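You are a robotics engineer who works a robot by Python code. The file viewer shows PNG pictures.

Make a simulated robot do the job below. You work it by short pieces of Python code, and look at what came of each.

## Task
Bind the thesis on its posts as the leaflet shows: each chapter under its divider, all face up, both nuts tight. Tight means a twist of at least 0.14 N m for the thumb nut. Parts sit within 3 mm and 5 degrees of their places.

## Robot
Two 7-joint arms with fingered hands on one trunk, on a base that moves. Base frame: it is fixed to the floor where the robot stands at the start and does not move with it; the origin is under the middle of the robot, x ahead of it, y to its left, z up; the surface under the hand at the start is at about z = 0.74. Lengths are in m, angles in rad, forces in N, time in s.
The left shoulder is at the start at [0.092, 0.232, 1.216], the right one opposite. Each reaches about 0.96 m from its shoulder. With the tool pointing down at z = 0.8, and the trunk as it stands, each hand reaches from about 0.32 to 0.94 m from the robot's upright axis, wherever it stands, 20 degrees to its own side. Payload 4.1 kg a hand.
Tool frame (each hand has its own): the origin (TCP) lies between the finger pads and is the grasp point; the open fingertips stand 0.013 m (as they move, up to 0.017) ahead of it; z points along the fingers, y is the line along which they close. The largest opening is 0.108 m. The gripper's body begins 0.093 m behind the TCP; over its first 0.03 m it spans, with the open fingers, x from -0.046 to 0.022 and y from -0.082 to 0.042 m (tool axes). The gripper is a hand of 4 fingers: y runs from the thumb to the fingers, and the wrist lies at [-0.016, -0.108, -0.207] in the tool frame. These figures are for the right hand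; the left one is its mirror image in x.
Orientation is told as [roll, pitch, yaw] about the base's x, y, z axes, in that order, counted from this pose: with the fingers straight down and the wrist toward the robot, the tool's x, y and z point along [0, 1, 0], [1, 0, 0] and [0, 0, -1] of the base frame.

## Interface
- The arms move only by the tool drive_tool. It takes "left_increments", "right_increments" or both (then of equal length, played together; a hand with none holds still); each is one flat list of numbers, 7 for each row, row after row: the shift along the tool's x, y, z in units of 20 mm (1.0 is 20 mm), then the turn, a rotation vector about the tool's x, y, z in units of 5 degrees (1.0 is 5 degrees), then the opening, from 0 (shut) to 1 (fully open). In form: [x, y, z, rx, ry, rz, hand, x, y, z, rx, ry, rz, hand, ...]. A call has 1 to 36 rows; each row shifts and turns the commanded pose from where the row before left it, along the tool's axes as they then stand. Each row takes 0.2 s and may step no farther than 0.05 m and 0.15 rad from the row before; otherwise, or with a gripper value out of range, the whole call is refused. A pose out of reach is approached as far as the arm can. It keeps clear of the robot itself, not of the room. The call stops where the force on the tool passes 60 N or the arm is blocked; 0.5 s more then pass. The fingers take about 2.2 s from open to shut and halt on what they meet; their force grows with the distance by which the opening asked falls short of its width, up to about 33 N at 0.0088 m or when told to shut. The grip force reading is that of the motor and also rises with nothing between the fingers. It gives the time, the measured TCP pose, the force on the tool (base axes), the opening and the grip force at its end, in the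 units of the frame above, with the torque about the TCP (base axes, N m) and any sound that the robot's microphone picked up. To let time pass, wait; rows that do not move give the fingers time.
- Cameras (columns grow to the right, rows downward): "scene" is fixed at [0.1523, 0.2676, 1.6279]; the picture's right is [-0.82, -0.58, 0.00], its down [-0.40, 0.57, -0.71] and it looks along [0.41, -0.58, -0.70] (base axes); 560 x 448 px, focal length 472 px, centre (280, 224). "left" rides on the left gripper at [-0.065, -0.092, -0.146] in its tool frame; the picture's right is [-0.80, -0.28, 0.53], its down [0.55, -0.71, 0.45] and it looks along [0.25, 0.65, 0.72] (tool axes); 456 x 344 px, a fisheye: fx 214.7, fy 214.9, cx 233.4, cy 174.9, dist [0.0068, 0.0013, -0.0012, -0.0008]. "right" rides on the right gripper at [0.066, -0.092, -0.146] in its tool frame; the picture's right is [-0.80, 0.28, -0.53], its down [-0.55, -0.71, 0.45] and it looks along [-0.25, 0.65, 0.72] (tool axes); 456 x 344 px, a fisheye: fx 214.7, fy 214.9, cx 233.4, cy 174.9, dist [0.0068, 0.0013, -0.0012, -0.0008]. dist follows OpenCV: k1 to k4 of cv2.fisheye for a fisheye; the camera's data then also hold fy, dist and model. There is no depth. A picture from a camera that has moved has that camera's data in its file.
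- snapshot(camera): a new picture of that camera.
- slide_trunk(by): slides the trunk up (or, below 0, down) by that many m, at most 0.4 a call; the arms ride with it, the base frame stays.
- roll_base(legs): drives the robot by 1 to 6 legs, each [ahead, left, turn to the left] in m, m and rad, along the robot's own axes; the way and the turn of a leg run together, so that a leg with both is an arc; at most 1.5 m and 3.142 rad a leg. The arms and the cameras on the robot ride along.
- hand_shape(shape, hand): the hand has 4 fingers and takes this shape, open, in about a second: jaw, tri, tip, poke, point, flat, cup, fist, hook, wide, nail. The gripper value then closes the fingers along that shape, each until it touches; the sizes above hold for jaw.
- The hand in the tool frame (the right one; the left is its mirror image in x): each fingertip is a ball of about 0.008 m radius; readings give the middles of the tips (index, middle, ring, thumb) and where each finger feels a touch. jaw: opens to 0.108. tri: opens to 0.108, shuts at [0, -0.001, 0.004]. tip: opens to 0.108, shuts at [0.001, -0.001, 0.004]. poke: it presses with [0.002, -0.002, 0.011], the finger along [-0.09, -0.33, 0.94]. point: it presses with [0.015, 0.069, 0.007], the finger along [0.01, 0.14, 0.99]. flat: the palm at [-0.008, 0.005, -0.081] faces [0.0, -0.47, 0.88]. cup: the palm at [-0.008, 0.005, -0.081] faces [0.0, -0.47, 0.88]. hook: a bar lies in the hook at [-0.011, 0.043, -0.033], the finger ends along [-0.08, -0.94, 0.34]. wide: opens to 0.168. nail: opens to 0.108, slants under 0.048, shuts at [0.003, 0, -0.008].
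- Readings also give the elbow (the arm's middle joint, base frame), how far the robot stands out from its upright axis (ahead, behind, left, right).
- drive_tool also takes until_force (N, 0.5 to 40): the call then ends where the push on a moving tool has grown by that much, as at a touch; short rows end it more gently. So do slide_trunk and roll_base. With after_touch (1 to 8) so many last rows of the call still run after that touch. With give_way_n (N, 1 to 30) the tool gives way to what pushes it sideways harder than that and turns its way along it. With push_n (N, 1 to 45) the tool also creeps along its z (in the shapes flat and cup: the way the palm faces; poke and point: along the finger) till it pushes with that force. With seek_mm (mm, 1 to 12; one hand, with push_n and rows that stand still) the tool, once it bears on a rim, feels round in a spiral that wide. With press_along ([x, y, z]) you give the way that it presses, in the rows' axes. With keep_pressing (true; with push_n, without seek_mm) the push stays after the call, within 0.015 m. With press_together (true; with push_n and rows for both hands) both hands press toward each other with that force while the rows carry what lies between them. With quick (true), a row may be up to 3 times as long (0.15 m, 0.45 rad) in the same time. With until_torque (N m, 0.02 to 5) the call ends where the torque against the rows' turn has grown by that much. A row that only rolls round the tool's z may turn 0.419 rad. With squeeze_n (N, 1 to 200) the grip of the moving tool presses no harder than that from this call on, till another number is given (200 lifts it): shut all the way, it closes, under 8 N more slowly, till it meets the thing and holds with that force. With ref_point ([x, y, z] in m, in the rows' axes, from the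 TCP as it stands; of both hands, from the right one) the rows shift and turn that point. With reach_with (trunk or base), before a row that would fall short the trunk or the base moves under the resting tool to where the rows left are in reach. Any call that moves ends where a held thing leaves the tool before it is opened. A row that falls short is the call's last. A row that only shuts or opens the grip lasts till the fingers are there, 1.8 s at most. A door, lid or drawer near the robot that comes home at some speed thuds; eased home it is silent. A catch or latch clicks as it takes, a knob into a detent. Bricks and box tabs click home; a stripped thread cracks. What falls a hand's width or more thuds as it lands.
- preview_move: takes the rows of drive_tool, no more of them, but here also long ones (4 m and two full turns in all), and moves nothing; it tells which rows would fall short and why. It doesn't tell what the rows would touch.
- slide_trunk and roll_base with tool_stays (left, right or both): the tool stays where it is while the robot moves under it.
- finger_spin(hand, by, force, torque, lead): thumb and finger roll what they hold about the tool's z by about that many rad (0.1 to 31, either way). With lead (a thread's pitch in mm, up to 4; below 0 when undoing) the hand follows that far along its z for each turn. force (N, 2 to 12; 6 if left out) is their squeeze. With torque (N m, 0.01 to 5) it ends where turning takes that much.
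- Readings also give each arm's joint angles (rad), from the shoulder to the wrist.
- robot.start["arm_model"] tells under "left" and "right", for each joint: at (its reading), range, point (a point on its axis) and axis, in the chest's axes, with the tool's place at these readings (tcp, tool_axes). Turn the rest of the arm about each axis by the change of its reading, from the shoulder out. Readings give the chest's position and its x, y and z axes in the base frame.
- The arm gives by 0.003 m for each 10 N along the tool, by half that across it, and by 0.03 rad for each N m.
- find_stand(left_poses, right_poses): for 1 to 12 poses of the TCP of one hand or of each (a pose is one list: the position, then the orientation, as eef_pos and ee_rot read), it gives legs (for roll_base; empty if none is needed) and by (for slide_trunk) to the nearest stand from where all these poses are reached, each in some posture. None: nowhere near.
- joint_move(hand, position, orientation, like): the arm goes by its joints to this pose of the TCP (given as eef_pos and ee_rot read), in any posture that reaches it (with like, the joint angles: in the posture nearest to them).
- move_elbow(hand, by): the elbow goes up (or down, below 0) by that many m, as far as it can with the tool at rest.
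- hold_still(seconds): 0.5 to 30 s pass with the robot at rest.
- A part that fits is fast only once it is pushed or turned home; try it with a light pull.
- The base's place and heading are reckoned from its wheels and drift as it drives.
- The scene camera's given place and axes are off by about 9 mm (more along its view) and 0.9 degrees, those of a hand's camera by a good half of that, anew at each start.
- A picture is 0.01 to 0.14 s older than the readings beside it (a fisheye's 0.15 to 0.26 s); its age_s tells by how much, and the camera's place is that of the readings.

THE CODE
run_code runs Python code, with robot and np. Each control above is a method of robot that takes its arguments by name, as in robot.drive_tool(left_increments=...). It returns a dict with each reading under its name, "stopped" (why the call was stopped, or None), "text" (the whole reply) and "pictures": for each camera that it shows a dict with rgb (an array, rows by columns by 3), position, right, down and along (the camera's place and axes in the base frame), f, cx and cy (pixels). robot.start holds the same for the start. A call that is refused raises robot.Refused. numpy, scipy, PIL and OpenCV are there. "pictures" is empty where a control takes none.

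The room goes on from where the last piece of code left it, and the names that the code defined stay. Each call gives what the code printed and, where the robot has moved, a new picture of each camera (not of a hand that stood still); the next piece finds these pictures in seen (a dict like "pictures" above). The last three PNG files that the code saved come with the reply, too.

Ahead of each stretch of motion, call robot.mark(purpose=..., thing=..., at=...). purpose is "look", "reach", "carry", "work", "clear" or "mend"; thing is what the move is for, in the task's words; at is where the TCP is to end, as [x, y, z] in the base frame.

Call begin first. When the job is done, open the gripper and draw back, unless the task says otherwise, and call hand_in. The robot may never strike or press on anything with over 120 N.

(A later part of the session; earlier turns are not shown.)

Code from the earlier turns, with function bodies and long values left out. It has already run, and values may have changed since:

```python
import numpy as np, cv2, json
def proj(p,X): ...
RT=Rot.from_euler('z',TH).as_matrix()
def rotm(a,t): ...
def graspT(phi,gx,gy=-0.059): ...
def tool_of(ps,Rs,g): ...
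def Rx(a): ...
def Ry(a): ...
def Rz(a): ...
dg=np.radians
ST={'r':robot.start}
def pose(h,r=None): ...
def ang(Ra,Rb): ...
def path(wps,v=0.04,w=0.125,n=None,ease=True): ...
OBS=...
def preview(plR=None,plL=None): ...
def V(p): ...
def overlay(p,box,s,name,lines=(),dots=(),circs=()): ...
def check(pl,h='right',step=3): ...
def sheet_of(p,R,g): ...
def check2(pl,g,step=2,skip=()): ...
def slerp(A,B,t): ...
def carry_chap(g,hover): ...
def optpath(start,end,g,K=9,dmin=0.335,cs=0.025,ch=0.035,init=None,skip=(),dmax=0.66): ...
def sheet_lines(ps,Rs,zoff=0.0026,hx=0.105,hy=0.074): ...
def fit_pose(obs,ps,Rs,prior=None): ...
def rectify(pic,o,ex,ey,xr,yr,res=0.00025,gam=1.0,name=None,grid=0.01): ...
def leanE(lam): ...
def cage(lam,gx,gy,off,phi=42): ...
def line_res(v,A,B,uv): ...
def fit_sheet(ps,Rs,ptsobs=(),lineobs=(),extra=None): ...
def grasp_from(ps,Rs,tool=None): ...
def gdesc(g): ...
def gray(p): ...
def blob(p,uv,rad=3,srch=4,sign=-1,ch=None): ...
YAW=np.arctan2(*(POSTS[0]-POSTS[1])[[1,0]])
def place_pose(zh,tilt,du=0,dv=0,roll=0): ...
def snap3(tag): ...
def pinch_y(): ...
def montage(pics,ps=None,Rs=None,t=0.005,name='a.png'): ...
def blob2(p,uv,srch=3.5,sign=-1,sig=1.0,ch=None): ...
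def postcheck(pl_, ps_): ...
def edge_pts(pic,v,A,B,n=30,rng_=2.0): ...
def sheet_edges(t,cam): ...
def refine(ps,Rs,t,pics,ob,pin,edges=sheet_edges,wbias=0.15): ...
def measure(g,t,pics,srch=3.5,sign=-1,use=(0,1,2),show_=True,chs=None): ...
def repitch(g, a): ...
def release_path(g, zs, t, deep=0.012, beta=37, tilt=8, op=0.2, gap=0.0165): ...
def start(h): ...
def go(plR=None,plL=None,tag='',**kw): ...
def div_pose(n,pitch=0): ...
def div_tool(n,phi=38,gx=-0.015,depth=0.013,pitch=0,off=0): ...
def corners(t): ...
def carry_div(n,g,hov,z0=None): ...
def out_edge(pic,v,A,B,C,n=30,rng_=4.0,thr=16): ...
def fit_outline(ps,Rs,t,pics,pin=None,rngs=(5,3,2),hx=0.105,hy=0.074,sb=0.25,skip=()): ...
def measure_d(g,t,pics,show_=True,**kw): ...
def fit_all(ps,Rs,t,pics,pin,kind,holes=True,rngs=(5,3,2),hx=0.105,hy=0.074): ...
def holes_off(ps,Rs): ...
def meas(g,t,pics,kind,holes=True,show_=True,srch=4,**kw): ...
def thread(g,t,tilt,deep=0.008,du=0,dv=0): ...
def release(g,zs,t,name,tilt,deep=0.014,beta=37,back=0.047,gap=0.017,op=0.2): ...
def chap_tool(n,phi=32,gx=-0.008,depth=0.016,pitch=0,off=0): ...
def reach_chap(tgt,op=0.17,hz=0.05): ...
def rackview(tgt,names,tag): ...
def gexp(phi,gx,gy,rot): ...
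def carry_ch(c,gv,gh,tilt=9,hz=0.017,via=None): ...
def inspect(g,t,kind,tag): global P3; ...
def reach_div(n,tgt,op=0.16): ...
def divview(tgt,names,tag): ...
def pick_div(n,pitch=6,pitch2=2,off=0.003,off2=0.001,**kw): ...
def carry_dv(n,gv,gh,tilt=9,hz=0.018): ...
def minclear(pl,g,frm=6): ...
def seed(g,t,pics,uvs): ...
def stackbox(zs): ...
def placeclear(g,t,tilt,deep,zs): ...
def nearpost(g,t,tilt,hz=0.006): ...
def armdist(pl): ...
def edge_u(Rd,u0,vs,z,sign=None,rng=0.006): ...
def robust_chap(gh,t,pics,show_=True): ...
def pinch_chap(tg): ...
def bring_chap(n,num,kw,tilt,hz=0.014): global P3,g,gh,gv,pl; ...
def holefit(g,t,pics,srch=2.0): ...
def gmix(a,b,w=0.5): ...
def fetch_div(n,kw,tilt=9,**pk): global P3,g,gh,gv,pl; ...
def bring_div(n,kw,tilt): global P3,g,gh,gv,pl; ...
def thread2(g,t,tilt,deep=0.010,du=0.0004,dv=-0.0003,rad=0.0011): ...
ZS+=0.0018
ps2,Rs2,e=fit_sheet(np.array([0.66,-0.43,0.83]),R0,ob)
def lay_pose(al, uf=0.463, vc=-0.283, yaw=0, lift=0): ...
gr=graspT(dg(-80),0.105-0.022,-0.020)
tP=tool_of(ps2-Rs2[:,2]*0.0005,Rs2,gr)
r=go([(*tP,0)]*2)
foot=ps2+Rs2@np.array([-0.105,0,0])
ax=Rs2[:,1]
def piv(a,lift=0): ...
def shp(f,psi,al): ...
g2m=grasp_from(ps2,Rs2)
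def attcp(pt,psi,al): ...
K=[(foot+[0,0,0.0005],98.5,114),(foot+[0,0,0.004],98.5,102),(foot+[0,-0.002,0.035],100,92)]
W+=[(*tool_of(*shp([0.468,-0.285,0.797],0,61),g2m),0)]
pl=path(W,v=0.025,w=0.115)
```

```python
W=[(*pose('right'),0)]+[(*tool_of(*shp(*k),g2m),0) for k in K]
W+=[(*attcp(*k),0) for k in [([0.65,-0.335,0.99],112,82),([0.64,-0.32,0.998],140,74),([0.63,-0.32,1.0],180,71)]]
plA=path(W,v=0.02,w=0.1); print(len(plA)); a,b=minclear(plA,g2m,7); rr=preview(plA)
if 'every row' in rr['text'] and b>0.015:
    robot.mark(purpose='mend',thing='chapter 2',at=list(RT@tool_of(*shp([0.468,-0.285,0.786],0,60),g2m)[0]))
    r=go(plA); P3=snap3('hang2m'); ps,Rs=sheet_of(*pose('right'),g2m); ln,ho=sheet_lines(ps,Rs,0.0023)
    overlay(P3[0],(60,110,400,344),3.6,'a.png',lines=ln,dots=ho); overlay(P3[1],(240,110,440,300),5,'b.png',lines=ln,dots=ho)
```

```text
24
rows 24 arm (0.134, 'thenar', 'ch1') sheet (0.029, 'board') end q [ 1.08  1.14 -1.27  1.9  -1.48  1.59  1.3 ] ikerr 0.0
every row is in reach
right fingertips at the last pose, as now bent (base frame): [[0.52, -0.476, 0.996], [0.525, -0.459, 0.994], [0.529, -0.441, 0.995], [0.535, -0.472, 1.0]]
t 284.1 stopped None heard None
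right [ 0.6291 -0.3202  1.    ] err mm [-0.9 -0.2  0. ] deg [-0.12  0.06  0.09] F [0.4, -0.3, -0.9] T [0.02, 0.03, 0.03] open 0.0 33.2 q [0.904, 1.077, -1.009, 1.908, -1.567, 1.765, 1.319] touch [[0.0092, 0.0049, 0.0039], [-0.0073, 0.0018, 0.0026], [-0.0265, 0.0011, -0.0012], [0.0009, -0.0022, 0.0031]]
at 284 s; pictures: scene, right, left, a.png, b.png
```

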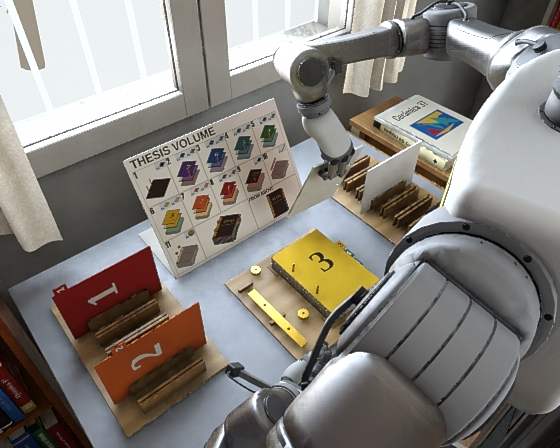

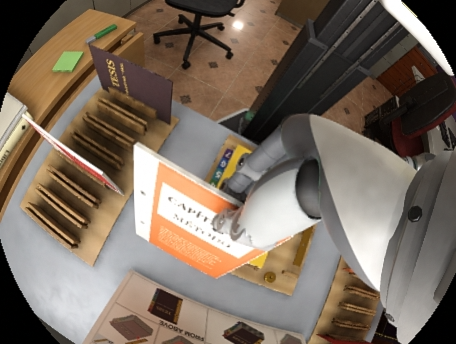

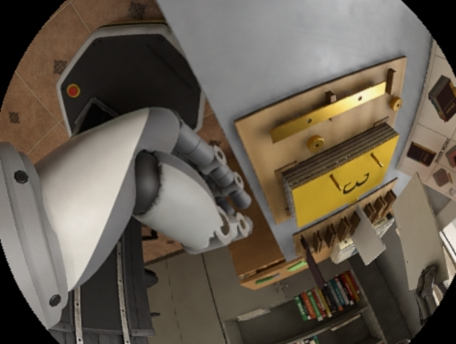

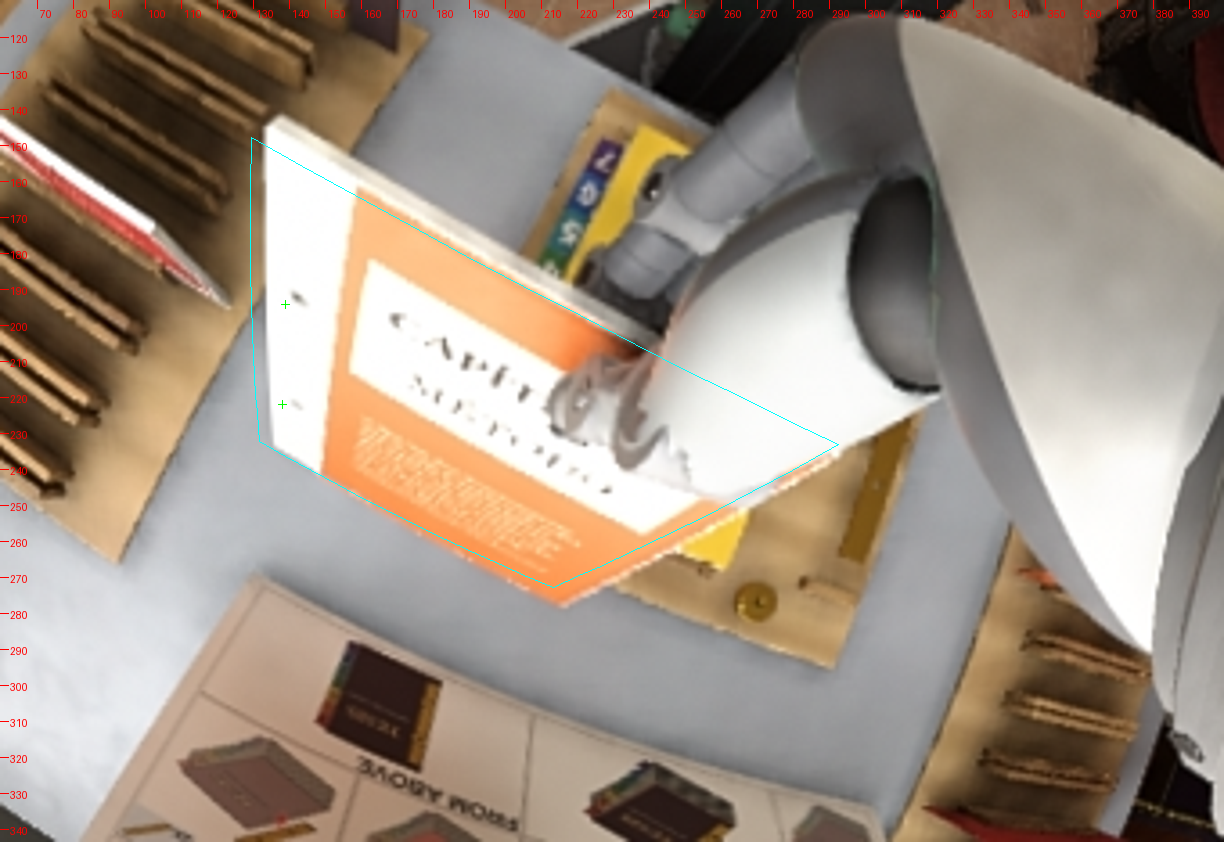

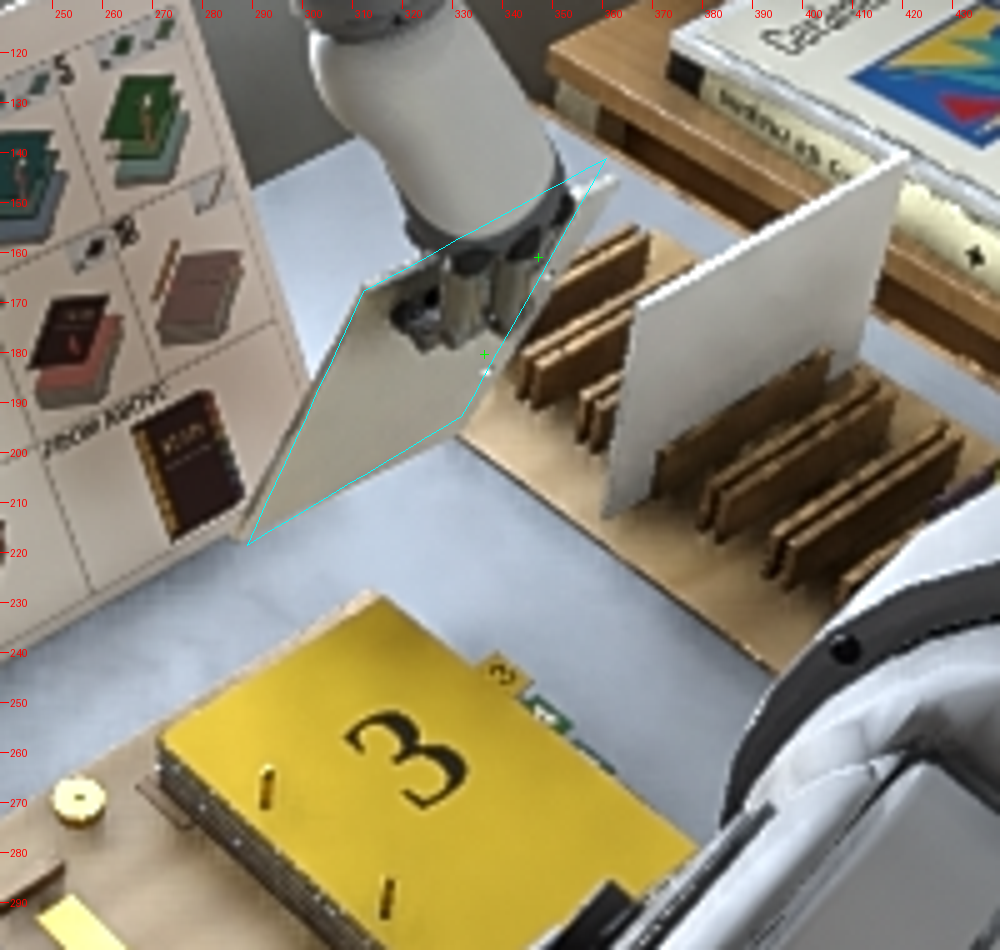

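```python
tf=0.0023
ob=[(V(P3[0]),np.array([0.105,0.074,tf]),np.array([133.3,145.2])),(V(P3[0]),np.array([-0.105,0.074,tf]),np.array([135.5,234])),(V(P3[0]),np.array([-0.105,-0.074,tf]),np.array([215.3,277.7])),(V(P3[0]),np.array([0.04,0.062,tf]),np.array([142.3,192.3])),(V(P3[0]),np.array([-0.04,0.062,tf]),np.array([142,222])),
(V(P3[1]),np.array([0.105,-0.074,0]),np.array([312.2,167.3])),(V(P3[1]),np.array([0.105,0.074,0]),np.array([362,144.3])),(V(P3[1]),np.array([-0.105,-0.074,0]),np.array([286.5,217])),(V(P3[1]),np.array([-0.04,0.062,-tf]),np.array([336.7,183.6]))]
ps,Rs,e=fit_sheet(*sheet_of(*pose('right'),g2m),ob); g2m=grasp_from(ps,Rs); print(np.round(e,1),gdesc(g2m))
UF,VC=0.468,-0.286
W=[(*pose('right'),0)]+[(*attcp(*k),0) for k in [([0.625,-0.325,1.0],225,69),([0.615,-0.335,0.998],270,68),([0.60,-0.338,0.994],315,67),([0.575,-0.325,0.98],348,64)]]
W+=[(*tool_of(*shp([UF,VC,0.797],0,61),g2m),0)]
plB=path(W,v=0.02,w=0.11); print(len(plB)); check2(plB,g2m,2,skip=('table',)); rr=preview(plB)
```

```text
[ 0.2 -0.3 -0.2 -0.6  0.1  0.   0.1  0.8 -0.5  0.3  0.1 -0.4  0.8 -0.  -0.3  0.7  0.1  0. ] tcp in sheet mm [ 82.4 -20.    0.6] phi -78.4 tool-vs-sheet rot(xyz tool) [-0.4 -0.  -3.6]
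31
0 [ 0.629 -0.32   1.   ] [ 0.92  1.08 -1.04  1.9  -1.57  1.75  1.28] 0.0 [(0.193, 'pipI', 'ch1')] sheet [(0.06, 'stack'), (0.072, 'rackbase')]
2 [ 0.629 -0.321  1.   ] [ 0.98  1.09 -1.12  1.94 -1.59  1.76  1.13] 0.0 [(0.185, 'pipI', 'ch1')] sheet [(0.053, 'stack'), (0.073, 'board')]
4 [ 0.628 -0.322  1.   ] [ 1.03  1.1  -1.19  1.99 -1.64  1.75  0.98] 0.0 [(0.178, 'pipI', 'ch1')] sheet [(0.044, 'stack'), (0.069, 'leaf')]
6 [ 0.626 -0.324  1.   ] [ 1.08  1.12 -1.26  2.05 -1.69  1.74  0.82] 0.0 [(0.17, 'pipI', 'ch1')] sheet [(0.041, 'stack'), (0.061, 'leaf')]
8 [ 0.625 -0.326  1.   ] [ 1.13  1.15 -1.32  2.11 -1.76  1.72  0.66] 0.0 [(0.163, 'pipI', 'ch1')] sheet [(0.041, 'stack'), (0.056, 'leaf')]
10 [ 0.622 -0.328  1.   ] [ 1.16  1.19 -1.37  2.18 -1.82  1.68  0.49] 0.0 [(0.156, 'pipI', 'ch1')] sheet [(0.041, 'stack'), (0.057, 'leaf')]
12 [ 0.619 -0.332  0.999] [ 1.18  1.23 -1.41  2.23 -1.89  1.62  0.3 ] 0.0 [(0.151, 'pipI', 'ch1')] sheet [(0.041, 'stack'), (0.063, 'posts')]
14 [ 0.616 -0.334  0.998] [ 1.2   1.29 -1.45  2.28 -1.95  1.56  0.1 ] 0.0 [(0.146, 'pipM', 'ch1')] sheet [(0.04, 'stack'), (0.073, 'board')]
16 [ 0.613 -0.336  0.997] [ 1.2   1.34 -1.47  2.32 -2.02  1.49 -0.1 ] 0.0 [(0.141, 'pipM', 'ch1')] sheet [(0.04, 'stack'), (0.073, 'board')]
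18 [ 0.609 -0.337  0.997] [ 1.2   1.39 -1.49  2.35 -2.07  1.4  -0.31] 0.0 [(0.138, 'pipM', 'ch1')] sheet [(0.039, 'stack'), (0.072, 'board')]
20 [ 0.605 -0.338  0.996] [ 1.19  1.44 -1.5   2.36 -2.11  1.3  -0.54] 0.0 [(0.134, 'pipR', 'ch1')] sheet [(0.038, 'stack'), (0.065, 'posts')]
22 [ 0.6   -0.338  0.994] [ 1.18  1.49 -1.5   2.36 -2.12  1.19 -0.78] 0.0 [(0.131, 'pipR', 'ch1')] sheet [(0.037, 'stack'), (0.042, 'posts')]
24 [ 0.592 -0.336  0.991] [ 1.16  1.53 -1.51  2.35 -2.11  1.08 -1.03] 0.0 [(0.131, 'pipR', 'ch1')] sheet [(0.028, 'posts'), (0.035, 'stack')]
26 [ 0.582 -0.33   0.985] [ 1.14  1.53 -1.52  2.32 -2.07  0.98 -1.28] 0.0 [(0.133, 'pipR', 'ch1')] sheet [(0.027, 'posts'), (0.031, 'stack')]
28 [ 0.569 -0.319  0.974] [ 1.12  1.5  -1.53  2.28 -2.    0.91 -1.54] 0.0 [(0.14, 'pipR', 'ch1')] sheet [(0.023, 'stack'), (0.027, 'posts')]
30 [ 0.558 -0.306  0.961] [ 1.1   1.44 -1.53  2.25 -1.97  0.9  -1.67] 0.0 [(0.149, 'pipR', 'ch1')] sheet [(0.013, 'stack'), (0.031, 'posts')]
every row is in reach
right fingertips at the last pose, as now bent (base frame): [[0.471, -0.43, 0.956], [0.466, -0.445, 0.954], [0.462, -0.464, 0.954], [0.457, -0.434, 0.963]]
at 284 s; pictures: scene
```

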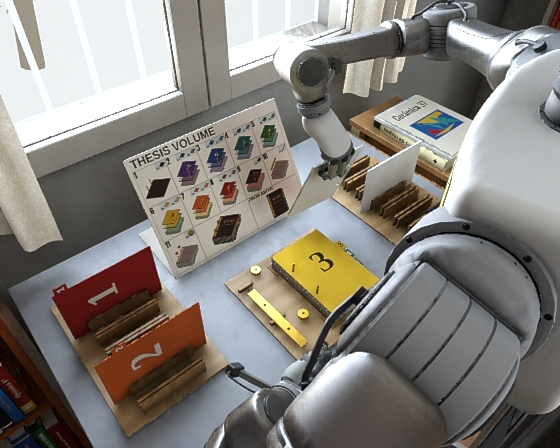

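```python
r=go(plB); P3=snap3('lean2m'); ps,Rs=sheet_of(*pose('right'),g2m); ln,ho=sheet_lines(ps,Rs,0.0023)
overlay(P3[0],(60,110,400,344),3.6,'a.png',lines=ln,dots=ho); overlay(P3[1],(240,150,440,340),5,'b.png',lines=ln,dots=ho); overlay(P3[2],(260,110,456,300),5,'c.png',lines=ln,dots=ho)
```

```text
t 290.8 stopped None heard None
right [ 0.5584 -0.3071  0.9611] err mm [ 0.1 -1.1 -0.1] deg [-0.21 -0.17  0.08] F [0.2, -0.1, -0.6] T [-0.04, -0.03, 0.02] open 0.0 32.7 q [1.047, 1.452, -1.456, 2.264, -1.97, 0.934, -1.674] touch [[0.0111, 0.0033, 0.0037], [-0.0084, 0.0014, 0.0028], [-0.0259, 0.0004, -0.0012], [0.001, -0.0017, 0.0027]]
at 291 s; pictures: scene, right, a.png, b.png, c.png
```

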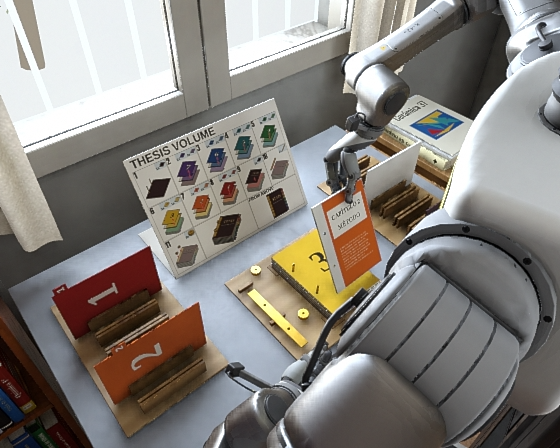

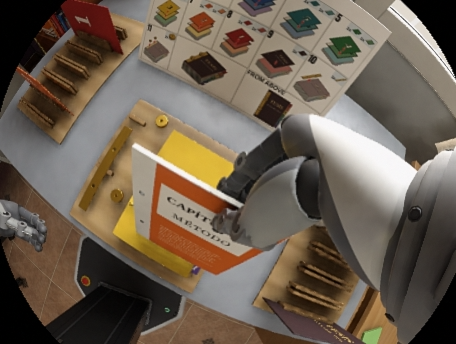

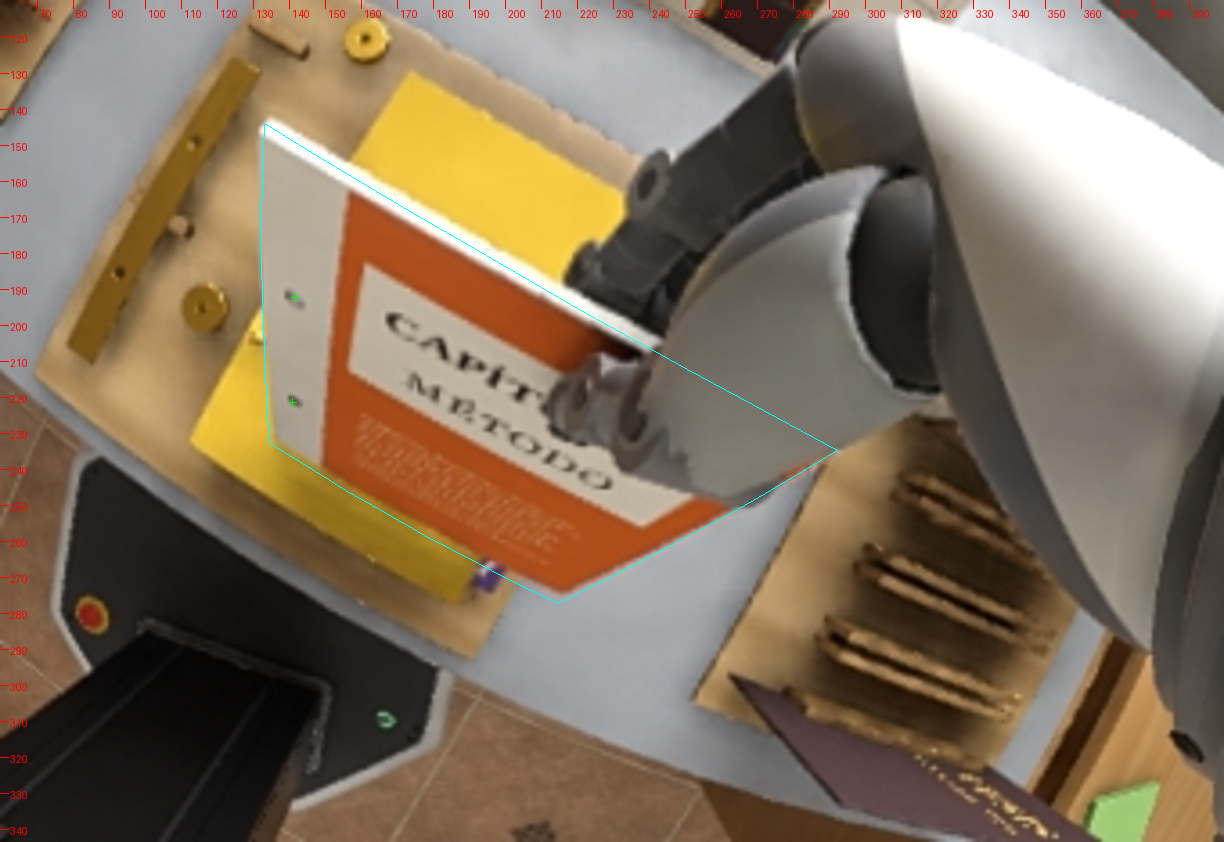

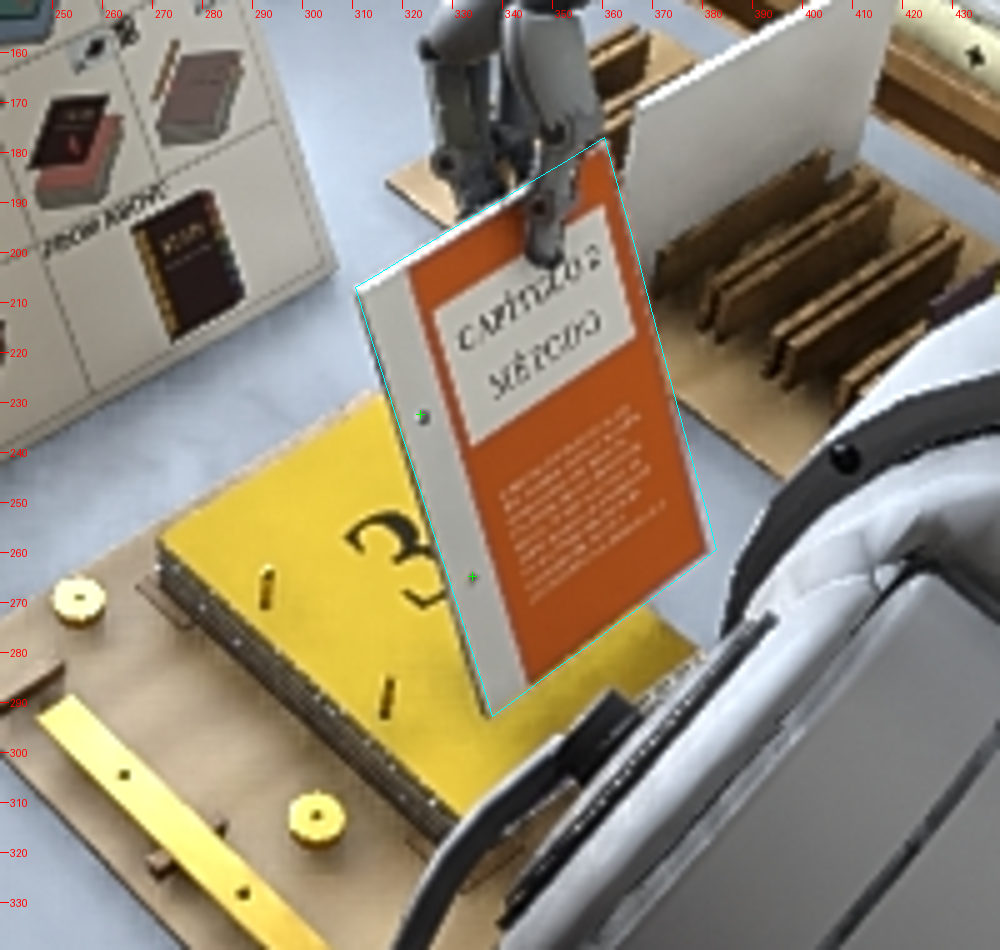

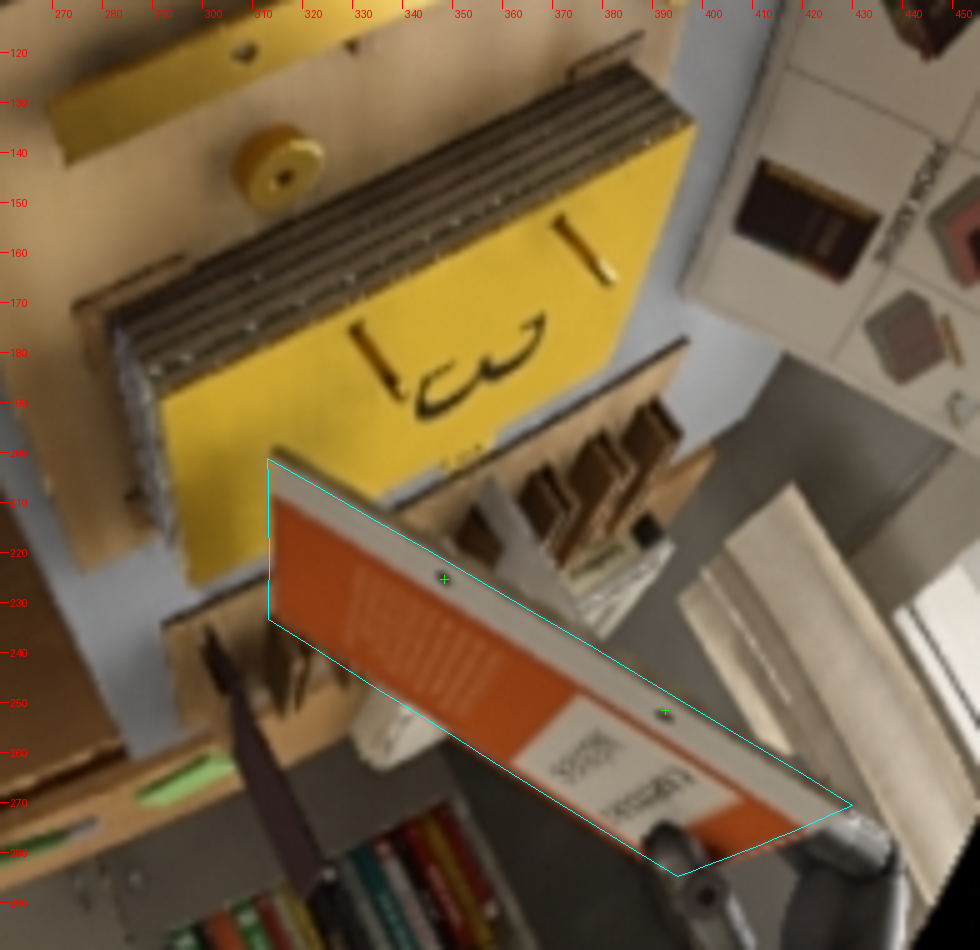

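```python
UF=0.474
L=lambda al,lift=0:(*tool_of(*lay_pose(al,UF,VC,0,lift),g2m),0)
plC=path([(*pose('right'),0),L(58,0.002),L(52,-0.001),L(42,-0.001),L(32,-0.001),L(21,-0.001)],v=0.016,w=0.08)
fo=np.array([0.0,0.0175,0.004]); s_=0.105+g2m[0][0]-0.004
def fing(al,be,op,out=0,dz=0):
    Rb=L(be)[1]; ps,Rs=lay_pose(al,UF,VC); c=ps+Rs@np.array([g2m[0][0]-0.004+out,g2m[0][1],-0.0023-0.007])+[0,0,dz]
    return c-Rb@fo,Rb,op
plD=[(L(21)[0]*0.7+fing(18,23,0.2)[0]*0.3,L(21.5)[1],0.2),(L(21)[0]*0.35+fing(18,23,0.2)[0]*0.65,L(22)[1],0.2),fing(18,23,0.2)]+path([fing(18,23,0.2),fing(12,28,0.2),fing(6,32,0.2,0.001),fing(1,35,0.2,0.003),fing(0,35,0.2,0.005,-0.004)],v=0.012,w=0.08)
e_=fing(0,35,0.2,0.005,-0.004); plE=path([e_,(e_[0]+[0.033,-0.004,0],e_[1],0.2),(e_[0]+[0.036,-0.014,0.018],e_[1],0.2)],v=0.016)
check(plC+plD+plE,step=2); rr=preview(plC+plD+plE)
```

```text
0 [ 0.562  -0.3067  0.9566] [ 1.04  1.44 -1.46  2.22 -1.94  0.92 -1.71] 0.0 [(0.146, 'pipR', 'ch1'), (0.151, 'knR', 'ch1')]
2 [ 0.5799 -0.306   0.9381] [ 1.02  1.39 -1.47  2.07 -1.78  0.89 -1.88] 0.0 [(0.135, 'knR', 'ch1'), (0.136, 'pipR', 'ch1')]
4 [ 0.6007 -0.306   0.9205] [ 0.99  1.31 -1.48  1.87 -1.56  0.93 -2.11] 0.0 [(0.122, 'pipM', 'stack'), (0.122, 'pipR', 'stack')]
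6 [ 0.6192 -0.306   0.9013] [ 0.96  1.22 -1.47  1.67 -1.38  1.02 -2.29] 0.0 [(0.097, 'pipM', 'stack'), (0.098, 'pipR', 'stack')]
8 [ 0.6346 -0.306   0.8792] [ 0.92  1.12 -1.46  1.45 -1.25  1.14 -2.44] 0.0 [(0.074, 'pipM', 'stack'), (0.074, 'pipR', 'stack')]
10 [ 0.6458 -0.306   0.8576] [ 0.89  1.01 -1.45  1.23 -1.17  1.27 -2.56] 0.0 [(0.052, 'fore3', 'leaf'), (0.055, 'pipM', 'stack')]
12 [ 0.6476 -0.3065  0.8529] [ 0.88  0.98 -1.44  1.19 -1.16  1.3  -2.58] 0.0 [(0.046, 'fore3', 'leaf'), (0.052, 'pipM', 'stack')]
14 [ 0.647  -0.3078  0.8513] [ 0.87  1.   -1.42  1.22 -1.19  1.28 -2.56] 0.0 [(0.05, 'fore3', 'leaf'), (0.051, 'pipM', 'stack')]
16 [ 0.6491 -0.3078  0.8375] [ 0.85  1.   -1.41  1.24 -1.24  1.21 -2.55] 0.0 [(0.048, 'pipI', 'stack'), (0.048, 'pipM', 'stack')]
18 [ 0.6517 -0.3078  0.8144] [ 0.83  1.   -1.4   1.26 -1.31  1.12 -2.53] 0.0 [(0.037, 'pipR', 'board'), (0.038, 'pipM', 'board')]
20 [ 0.654  -0.3078  0.7936] [ 0.8   0.99 -1.39  1.26 -1.36  1.05 -2.53] 0.0 [(0.021, 'pipR', 'board'), (0.024, 'pipM', 'board')]
22 [ 0.6603 -0.3079  0.7892] [ 0.8   0.97 -1.38  1.22 -1.36  1.06 -2.55] 0.0 [(0.021, 'pipM', 'table'), (0.021, 'pipR', 'table')]
24 [ 0.6825 -0.3098  0.7892] [ 0.81  0.94 -1.36  1.13 -1.34  1.1  -2.61] 0.0 [(0.021, 'knI', 'leaf'), (0.021, 'pipM', 'table')]
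26 [ 0.6912 -0.3196  0.8027] [ 0.82  0.96 -1.35  1.13 -1.33  1.13 -2.63] 0.0 [(0.02, 'knI', 'leaf'), (0.021, 'knR', 'leaf')]
27 [ 0.6913 -0.3218  0.8072] [ 0.82  0.97 -1.34  1.14 -1.33  1.14 -2.62] 0.0 [(0.022, 'knI', 'leaf'), (0.023, 'knR', 'leaf')]
every row is in reach
right fingertips at the last pose, as now bent (base frame): [[0.593, -0.475, 0.801], [0.587, -0.491, 0.799], [0.583, -0.51, 0.798], [0.582, -0.482, 0.812]]
at 291 s; pictures: scene
```

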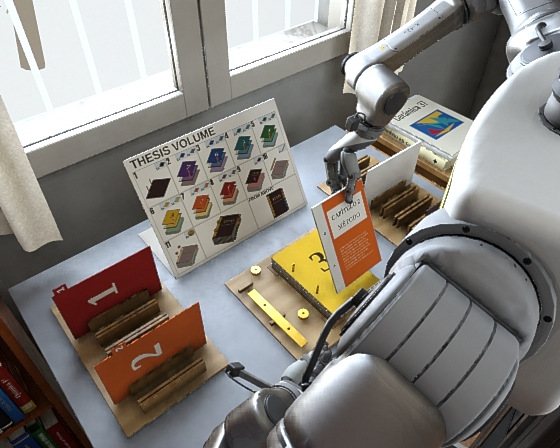

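```python
r=go(plC)
if not r['stopped'] and r.get('right_touch') is not None:
    r=go(plD)
P3=snap3('laid2m'); ps,Rs=lay_pose(0,UF,VC); ln,ho=sheet_lines(ps,Rs,0.0023)
overlay(P3[0],(60,110,400,344),3.6,'a.png',lines=ln,dots=ho); overlay(P3[1],(240,150,440,340),5,'b.png',lines=ln,dots=ho); overlay(P3[2],(260,110,456,300),5,'c.png',lines=ln,dots=ho)
```

```text
t 293.7 stopped None heard None
right [ 0.6477 -0.3048  0.8532] err mm [-0.2  1.1  0.6] deg [0.01 0.04 0.1 ] F [0.0, 1.1, -0.2] T [0.01, 0.0, 0.0] open 0.0 32.5 q [0.913, 0.99, -1.496, 1.204, -1.126, 1.278, -2.578] touch [[0.0093, 0.0036, 0.0042], [-0.0096, 0.0019, 0.0022], [-0.0265, 0.0007, -0.0013], [0.0008, -0.0019, 0.0034]]
t 296.8 stopped None heard None
right [ 0.6559 -0.3083  0.7908] err mm [ 0.7 -0.4  1.6] deg [ 0.02  0.29 -0.12] F [0.1, -0.1, 0.7] T [-0.01, -0.02, 0.01] open 0.0232 0.0 q [0.857, 0.99, -1.515, 1.248, -1.278, 0.991, -2.553] touch None
at 297 s; pictures: scene, right, a.png, b.png, c.png
```

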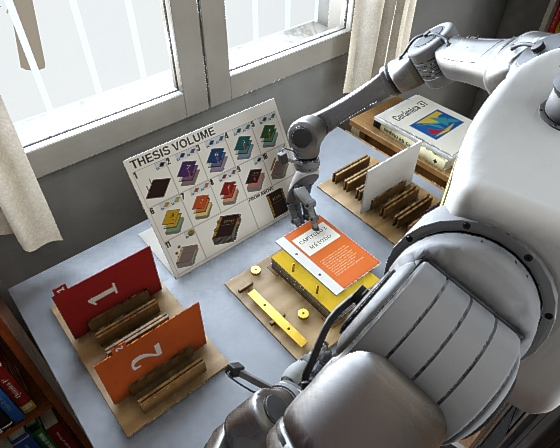

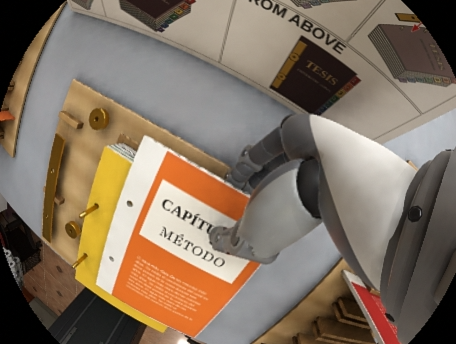

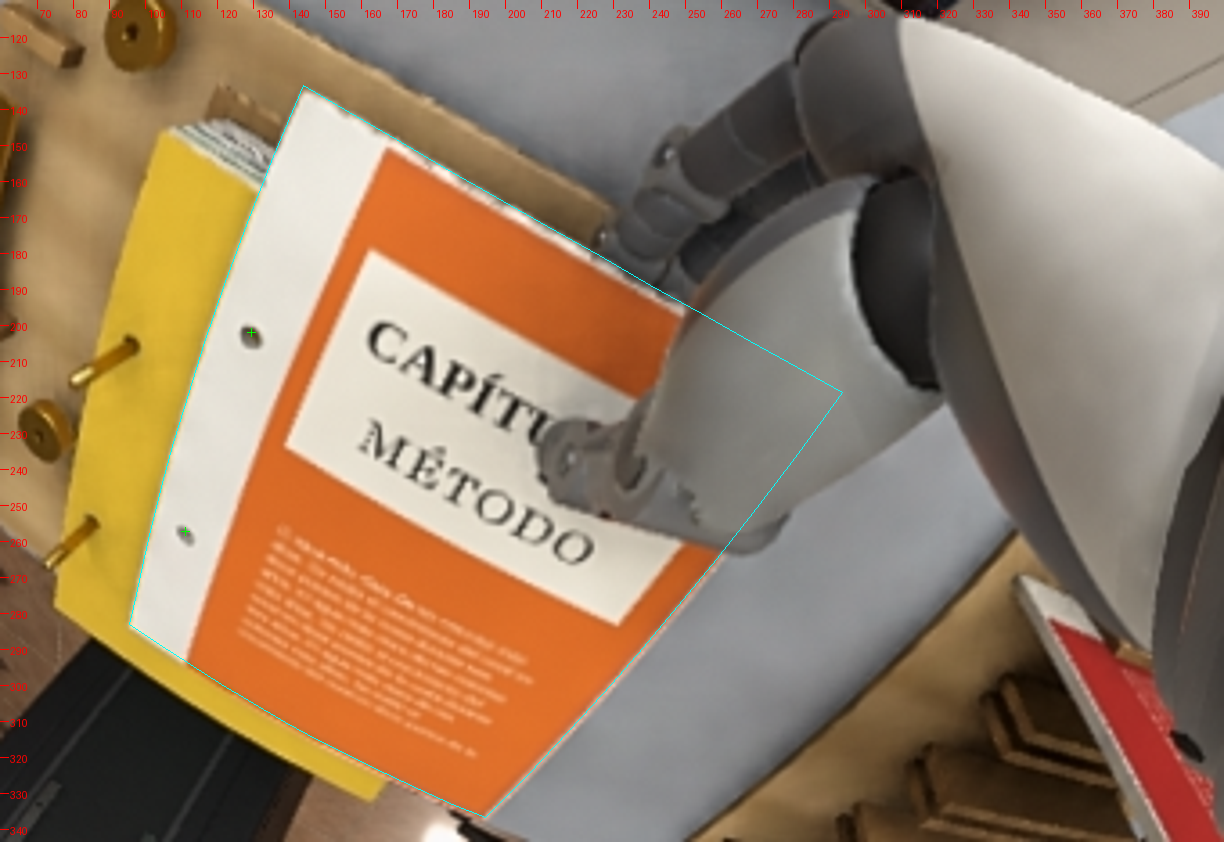

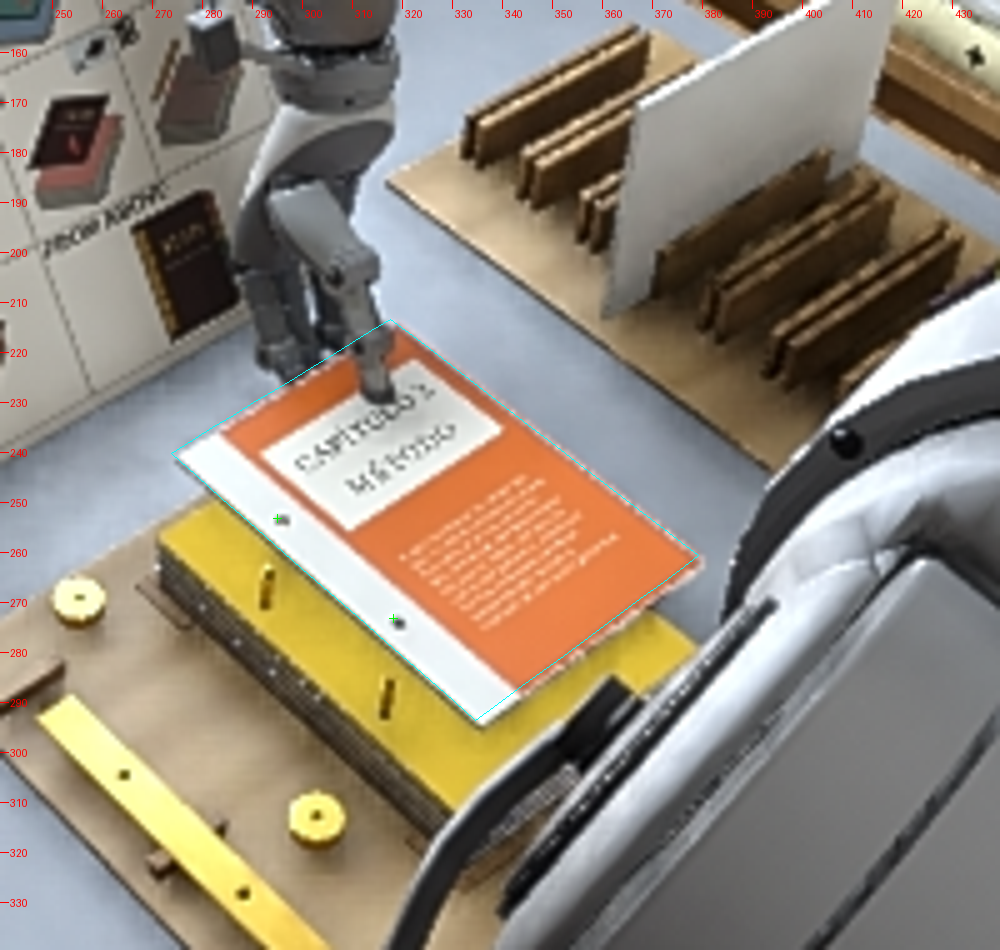

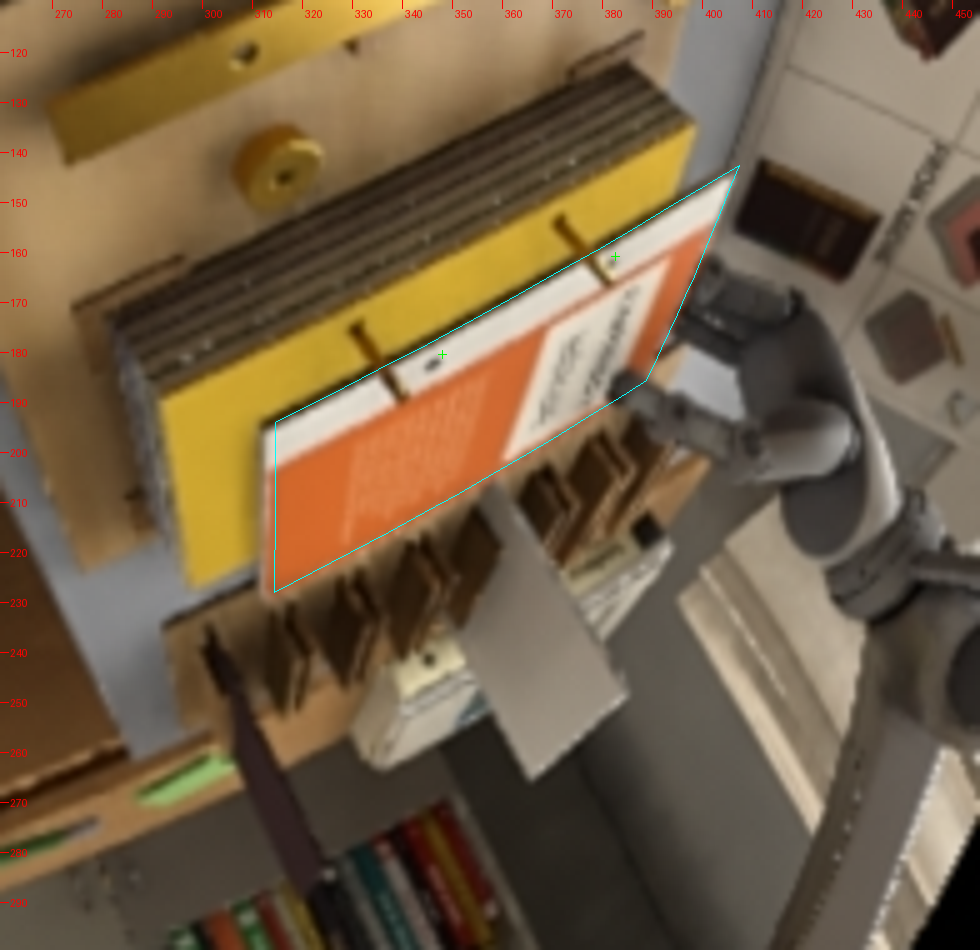

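```python
ps,Rs=lay_pose(0,UF-0.002,VC-0.0005)
ob=[(V(pic),X,blob2(pic,proj(V(pic),ps+Rs@X),srch=3)[0]) for pic in P3 for X in (np.array([0.04,0.062,tf]),np.array([-0.04,0.062,tf]))]
ps3,Rs3,e=fit_sheet(ps,Rs,ob,extra=lambda ps,Rs:[Rs[2,1]/0.001,Rs[2,0]/0.001]); print(ps3,np.degrees(np.arctan2(Rs3[1,0],Rs3[0,0])),np.round(e,1))
OBS['ch2']=(ps3,np.array([0.105,0.074,0.003]),Rs3)
gq=graspT(dg(32),-0.005,-0.074+0.022)
def tiltp(tau,vs,uc=ps3[0]):
    Rs=Rz(YAW)@Rx(-dg(tau)); return np.array([uc,vs,ZS])-Rs@np.array([0,0.074,-0.0023]),Rs
Rp=lambda be:Rz(YAW)@gq[1]@Rx(-dg(be))
ring=np.array([-0.028,0.0185,0.0]); vf=ps3[1]-0.074; ur=ps3[0]-0.005-0.026
def atring(v,z,R,op=0.2): return np.array([ur,v,z])-R@ring,R,op
Rb=Rp(37); print('tips',[(atring(vf+0.014,0.771,Rb)[0]+Rb@np.array(t)).round(4) for t in ST['r']['right_fingertips']])
w0=atring(vf-0.014,0.771,Rb); wup=(w0[0]+[0,-0.002,0.035],Rb,0.2)
p,R=pose('right'); s1=(p+[0.032,-0.004,-0.001],R,0.2); s2=(p+[0.034,-0.012,0.035],R,0.2)
mid=optpath(s2[:2],wup[:2],None,K=7,dmin=0.30,cs=0.028,ch=0.028,init=lambda ts:np.array([s2[0]*(1-t)+wup[0]*t+np.sin(np.pi*t)*np.array([0.0,0.01,0.03]) for t in ts]))
plF=path([(p,R,0.2),s1],v=0.016)[:-1]+path([s1,s2]+[(*m,0.2) for m in mid]+[wup,w0],v=0.025,w=0.125); print(len(plF)); check(plF,step=1); rr=preview(plF)
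```

```text
[ 0.5783 -0.2851  0.785 ] 1.337926490084157 [-0.5  0.6  0.8  0.3 -1.1  0.7 -0.5 -0.2  0.1  1.7  0.4 -1.9 -0.  -0.1]
tips [array([ 0.5805, -0.3626,  0.7676]), array([ 0.5651, -0.3522,  0.7683]), array([ 0.5469, -0.3449,  0.7703]), array([ 0.5831, -0.3384,  0.7991])]
24
0 [ 0.6613 -0.3089  0.7906] [ 0.85  0.98 -1.5   1.22 -1.27  1.01 -2.58] 0.0 [(0.013, 'pipR', 'ch2'), (0.014, 'pipI', 'ch2')]
1 [ 0.6719 -0.3103  0.7903] [ 0.85  0.96 -1.48  1.17 -1.27  1.03 -2.6 ] 0.0 [(0.021, 'pipR', 'table'), (0.022, 'pipM', 'table')]
2 [ 0.6826 -0.3116  0.79  ] [ 0.85  0.95 -1.47  1.13 -1.26  1.05 -2.63] 0.0 [(0.021, 'knI', 'leaf'), (0.021, 'pipM', 'table')]
3 [ 0.6888 -0.3143  0.7994] [ 0.86  0.96 -1.45  1.13 -1.26  1.07 -2.63] 0.0 [(0.02, 'knI', 'leaf'), (0.021, 'knR', 'leaf')]
4 [ 0.6898 -0.3185  0.8186] [ 0.87  0.99 -1.44  1.17 -1.26  1.1  -2.61] 0.0 [(0.029, 'knI', 'leaf'), (0.03, 'knR', 'leaf')]
5 [ 0.6854 -0.3234  0.8349] [ 0.87  1.05 -1.43  1.25 -1.26  1.09 -2.52] 0.0 [(0.041, 'knI', 'leaf'), (0.043, 'pipR', 'ch2')]
6 [ 0.678  -0.3253  0.8394] [ 0.85  1.1  -1.42  1.31 -1.27  1.04 -2.39] 0.0 [(0.038, 'pipR', 'ch2'), (0.043, 'pipM', 'ch2')]
7 [ 0.6706 -0.328   0.8444] [ 0.83  1.14 -1.41  1.38 -1.27  1.   -2.26] 0.0 [(0.038, 'pipR', 'ch2'), (0.039, 'pipM', 'ch2')]
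8 [ 0.6633 -0.331   0.8488] [ 0.8   1.19 -1.41  1.45 -1.28  0.95 -2.12] 0.0 [(0.039, 'pipM', 'ch2'), (0.042, 'pipR', 'ch2')]
9 [ 0.6559 -0.334   0.8519] [ 0.78  1.23 -1.41  1.51 -1.3   0.9  -1.98] 0.0 [(0.041, 'pipM', 'ch2'), (0.043, 'pipI', 'ch2')]
10 [ 0.6486 -0.3371  0.8542] [ 0.76  1.27 -1.41  1.58 -1.32  0.85 -1.84] 0.0 [(0.044, 'pipI', 'ch2'), (0.046, 'pipM', 'ch2')]
11 [ 0.6414 -0.3404  0.8552] [ 0.74  1.31 -1.41  1.63 -1.35  0.8  -1.7 ] 0.0 [(0.042, 'palm', 'ch1'), (0.044, 'knR', 'ch1')]
12 [ 0.6342 -0.3437  0.8557] [ 0.72  1.34 -1.42  1.69 -1.38  0.74 -1.54] 0.0 [(0.034, 'palm', 'ch1'), (0.038, 'knR', 'ch1')]
13 [ 0.6271 -0.3473  0.8557] [ 0.71  1.37 -1.42  1.74 -1.44  0.69 -1.38] 0.0 [(0.03, 'palm', 'ch1'), (0.037, 'knR', 'ch1')]
14 [ 0.6202 -0.3511  0.8545] [ 0.69  1.4  -1.43  1.79 -1.5   0.65 -1.2 ] 0.0 [(0.028, 'palm', 'ch1'), (0.04, 'knR', 'ch1')]
15 [ 0.6134 -0.3552  0.8528] [ 0.67  1.42 -1.44  1.84 -1.58  0.6  -1.01] 0.0 [(0.029, 'palm', 'ch1'), (0.037, 'knI', 'ch1')]
16 [ 0.6068 -0.3597  0.8497] [ 0.66  1.43 -1.44  1.88 -1.67  0.57 -0.8 ] 0.0 [(0.033, 'palm', 'ch1'), (0.034, 'knI', 'ch1')]
17 [ 0.6003 -0.3643  0.8459] [ 0.63  1.44 -1.43  1.92 -1.79  0.56 -0.58] 0.0 [(0.037, 'knI', 'ch1'), (0.04, 'palm', 'ch1')]
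18 [ 0.5939 -0.369   0.8409] [ 0.6   1.44 -1.4   1.96 -1.91  0.56 -0.35] 0.0 [(0.045, 'knI', 'ch1'), (0.049, 'palm', 'ch1')]
19 [ 0.5876 -0.3735  0.8351] [ 0.55  1.44 -1.36  2.   -2.04  0.59 -0.12] 0.0 [(0.052, 'pipR', 'ch2'), (0.053, 'pipM', 'rackbase')]
20 [ 0.5813 -0.3777  0.8306] [ 0.49  1.43 -1.3   2.04 -2.16  0.63  0.09] 0.0 [(0.048, 'pipR', 'ch2'), (0.049, 'pipI', 'rackbase')]
21 [ 0.577  -0.3804  0.8152] [ 0.43  1.4  -1.25  2.04 -2.25  0.65  0.23] 0.0 [(0.039, 'pipR', 'ch2'), (0.04, 'pipI', 'rackbase')]
22 [ 0.577  -0.3793  0.7956] [ 0.4   1.36 -1.25  1.99 -2.27  0.64  0.22] 0.0 [(0.028, 'knI', 'rackbase'), (0.03, 'pipM', 'table')]
23 [ 0.577  -0.3786  0.7858] [ 0.39  1.33 -1.24  1.97 -2.28  0.64  0.21] 0.0 [(0.02, 'knI', 'rackbase'), (0.02, 'pipM', 'table')]
every row is in reach
right fingertips at the last pose, as now bent (base frame): [[0.463, -0.524, 0.767], [0.45, -0.511, 0.767], [0.435, -0.499, 0.769], [0.472, -0.501, 0.798]]
at 297 s; pictures: scene
```

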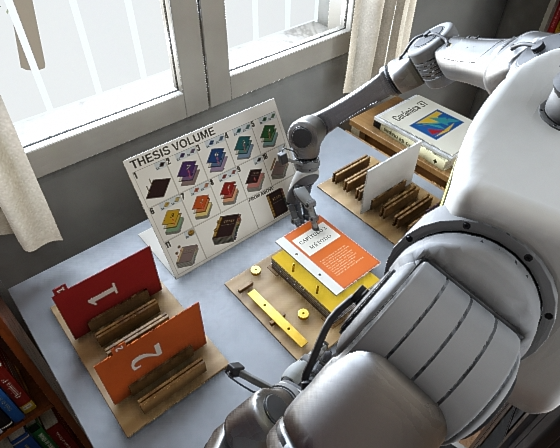

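```python
ring=np.array([-0.028,0.0205,0.0]); OP=0.24
w0=atring(vf-0.016,0.7715,Rb,OP); wup=(w0[0]+[0,-0.002,0.038],Rb,OP)
R2_=L(39)[1]; s1=(p+[0.037,-0.010,0.0],R2_,0.2); s2=(p+[0.039,-0.018,0.036],R2_,OP)
mid=optpath(s2[:2],wup[:2],None,K=7,dmin=0.30,cs=0.028,ch=0.03,init=lambda ts:np.array([s2[0]*(1-t)+wup[0]*t+np.sin(np.pi*t)*np.array([0.0,0.01,0.03]) for t in ts]))
plF=path([(p,R,0.2),s1],v=0.014)+path([s1,s2]+[(*m,OP) for m in mid]+[wup,w0],v=0.025,w=0.125); a,b=minclear(plF,None,2); rr=preview(plF)
if a>0.012 and 'every row' in rr['text']:
    robot.mark(purpose='mend',thing='chapter 2',at=list(RT@w0[0]))
    r=go(plF); P3=snap3('fore2m'); montage(P3,ps3,Rs3,0.0046)
```

```text
rows 26 arm (0.017, 'knI', 'leaf') sheet None end q [ 0.37  1.34 -1.22  1.97 -2.27  0.65  0.19] ikerr 0.0
every row is in reach
right fingertips at the last pose, as now bent (base frame): [[0.463, -0.525, 0.769], [0.451, -0.512, 0.769], [0.435, -0.5, 0.771], [0.472, -0.503, 0.8]]
t 302.4 stopped None heard None
right [ 0.5768 -0.3801  0.7891] err mm [-0.8 -0.6  1.2] deg [ 0.02 -0.18  0.37] F [-1.0, 0.5, -0.4] T [0.0, -0.03, -0.01] open 0.0267 0.0 q [0.534, 1.354, -1.417, 2.0, -2.339, 0.6, 0.332] touch None
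at 302 s; pictures: scene, right, left, a.png
```

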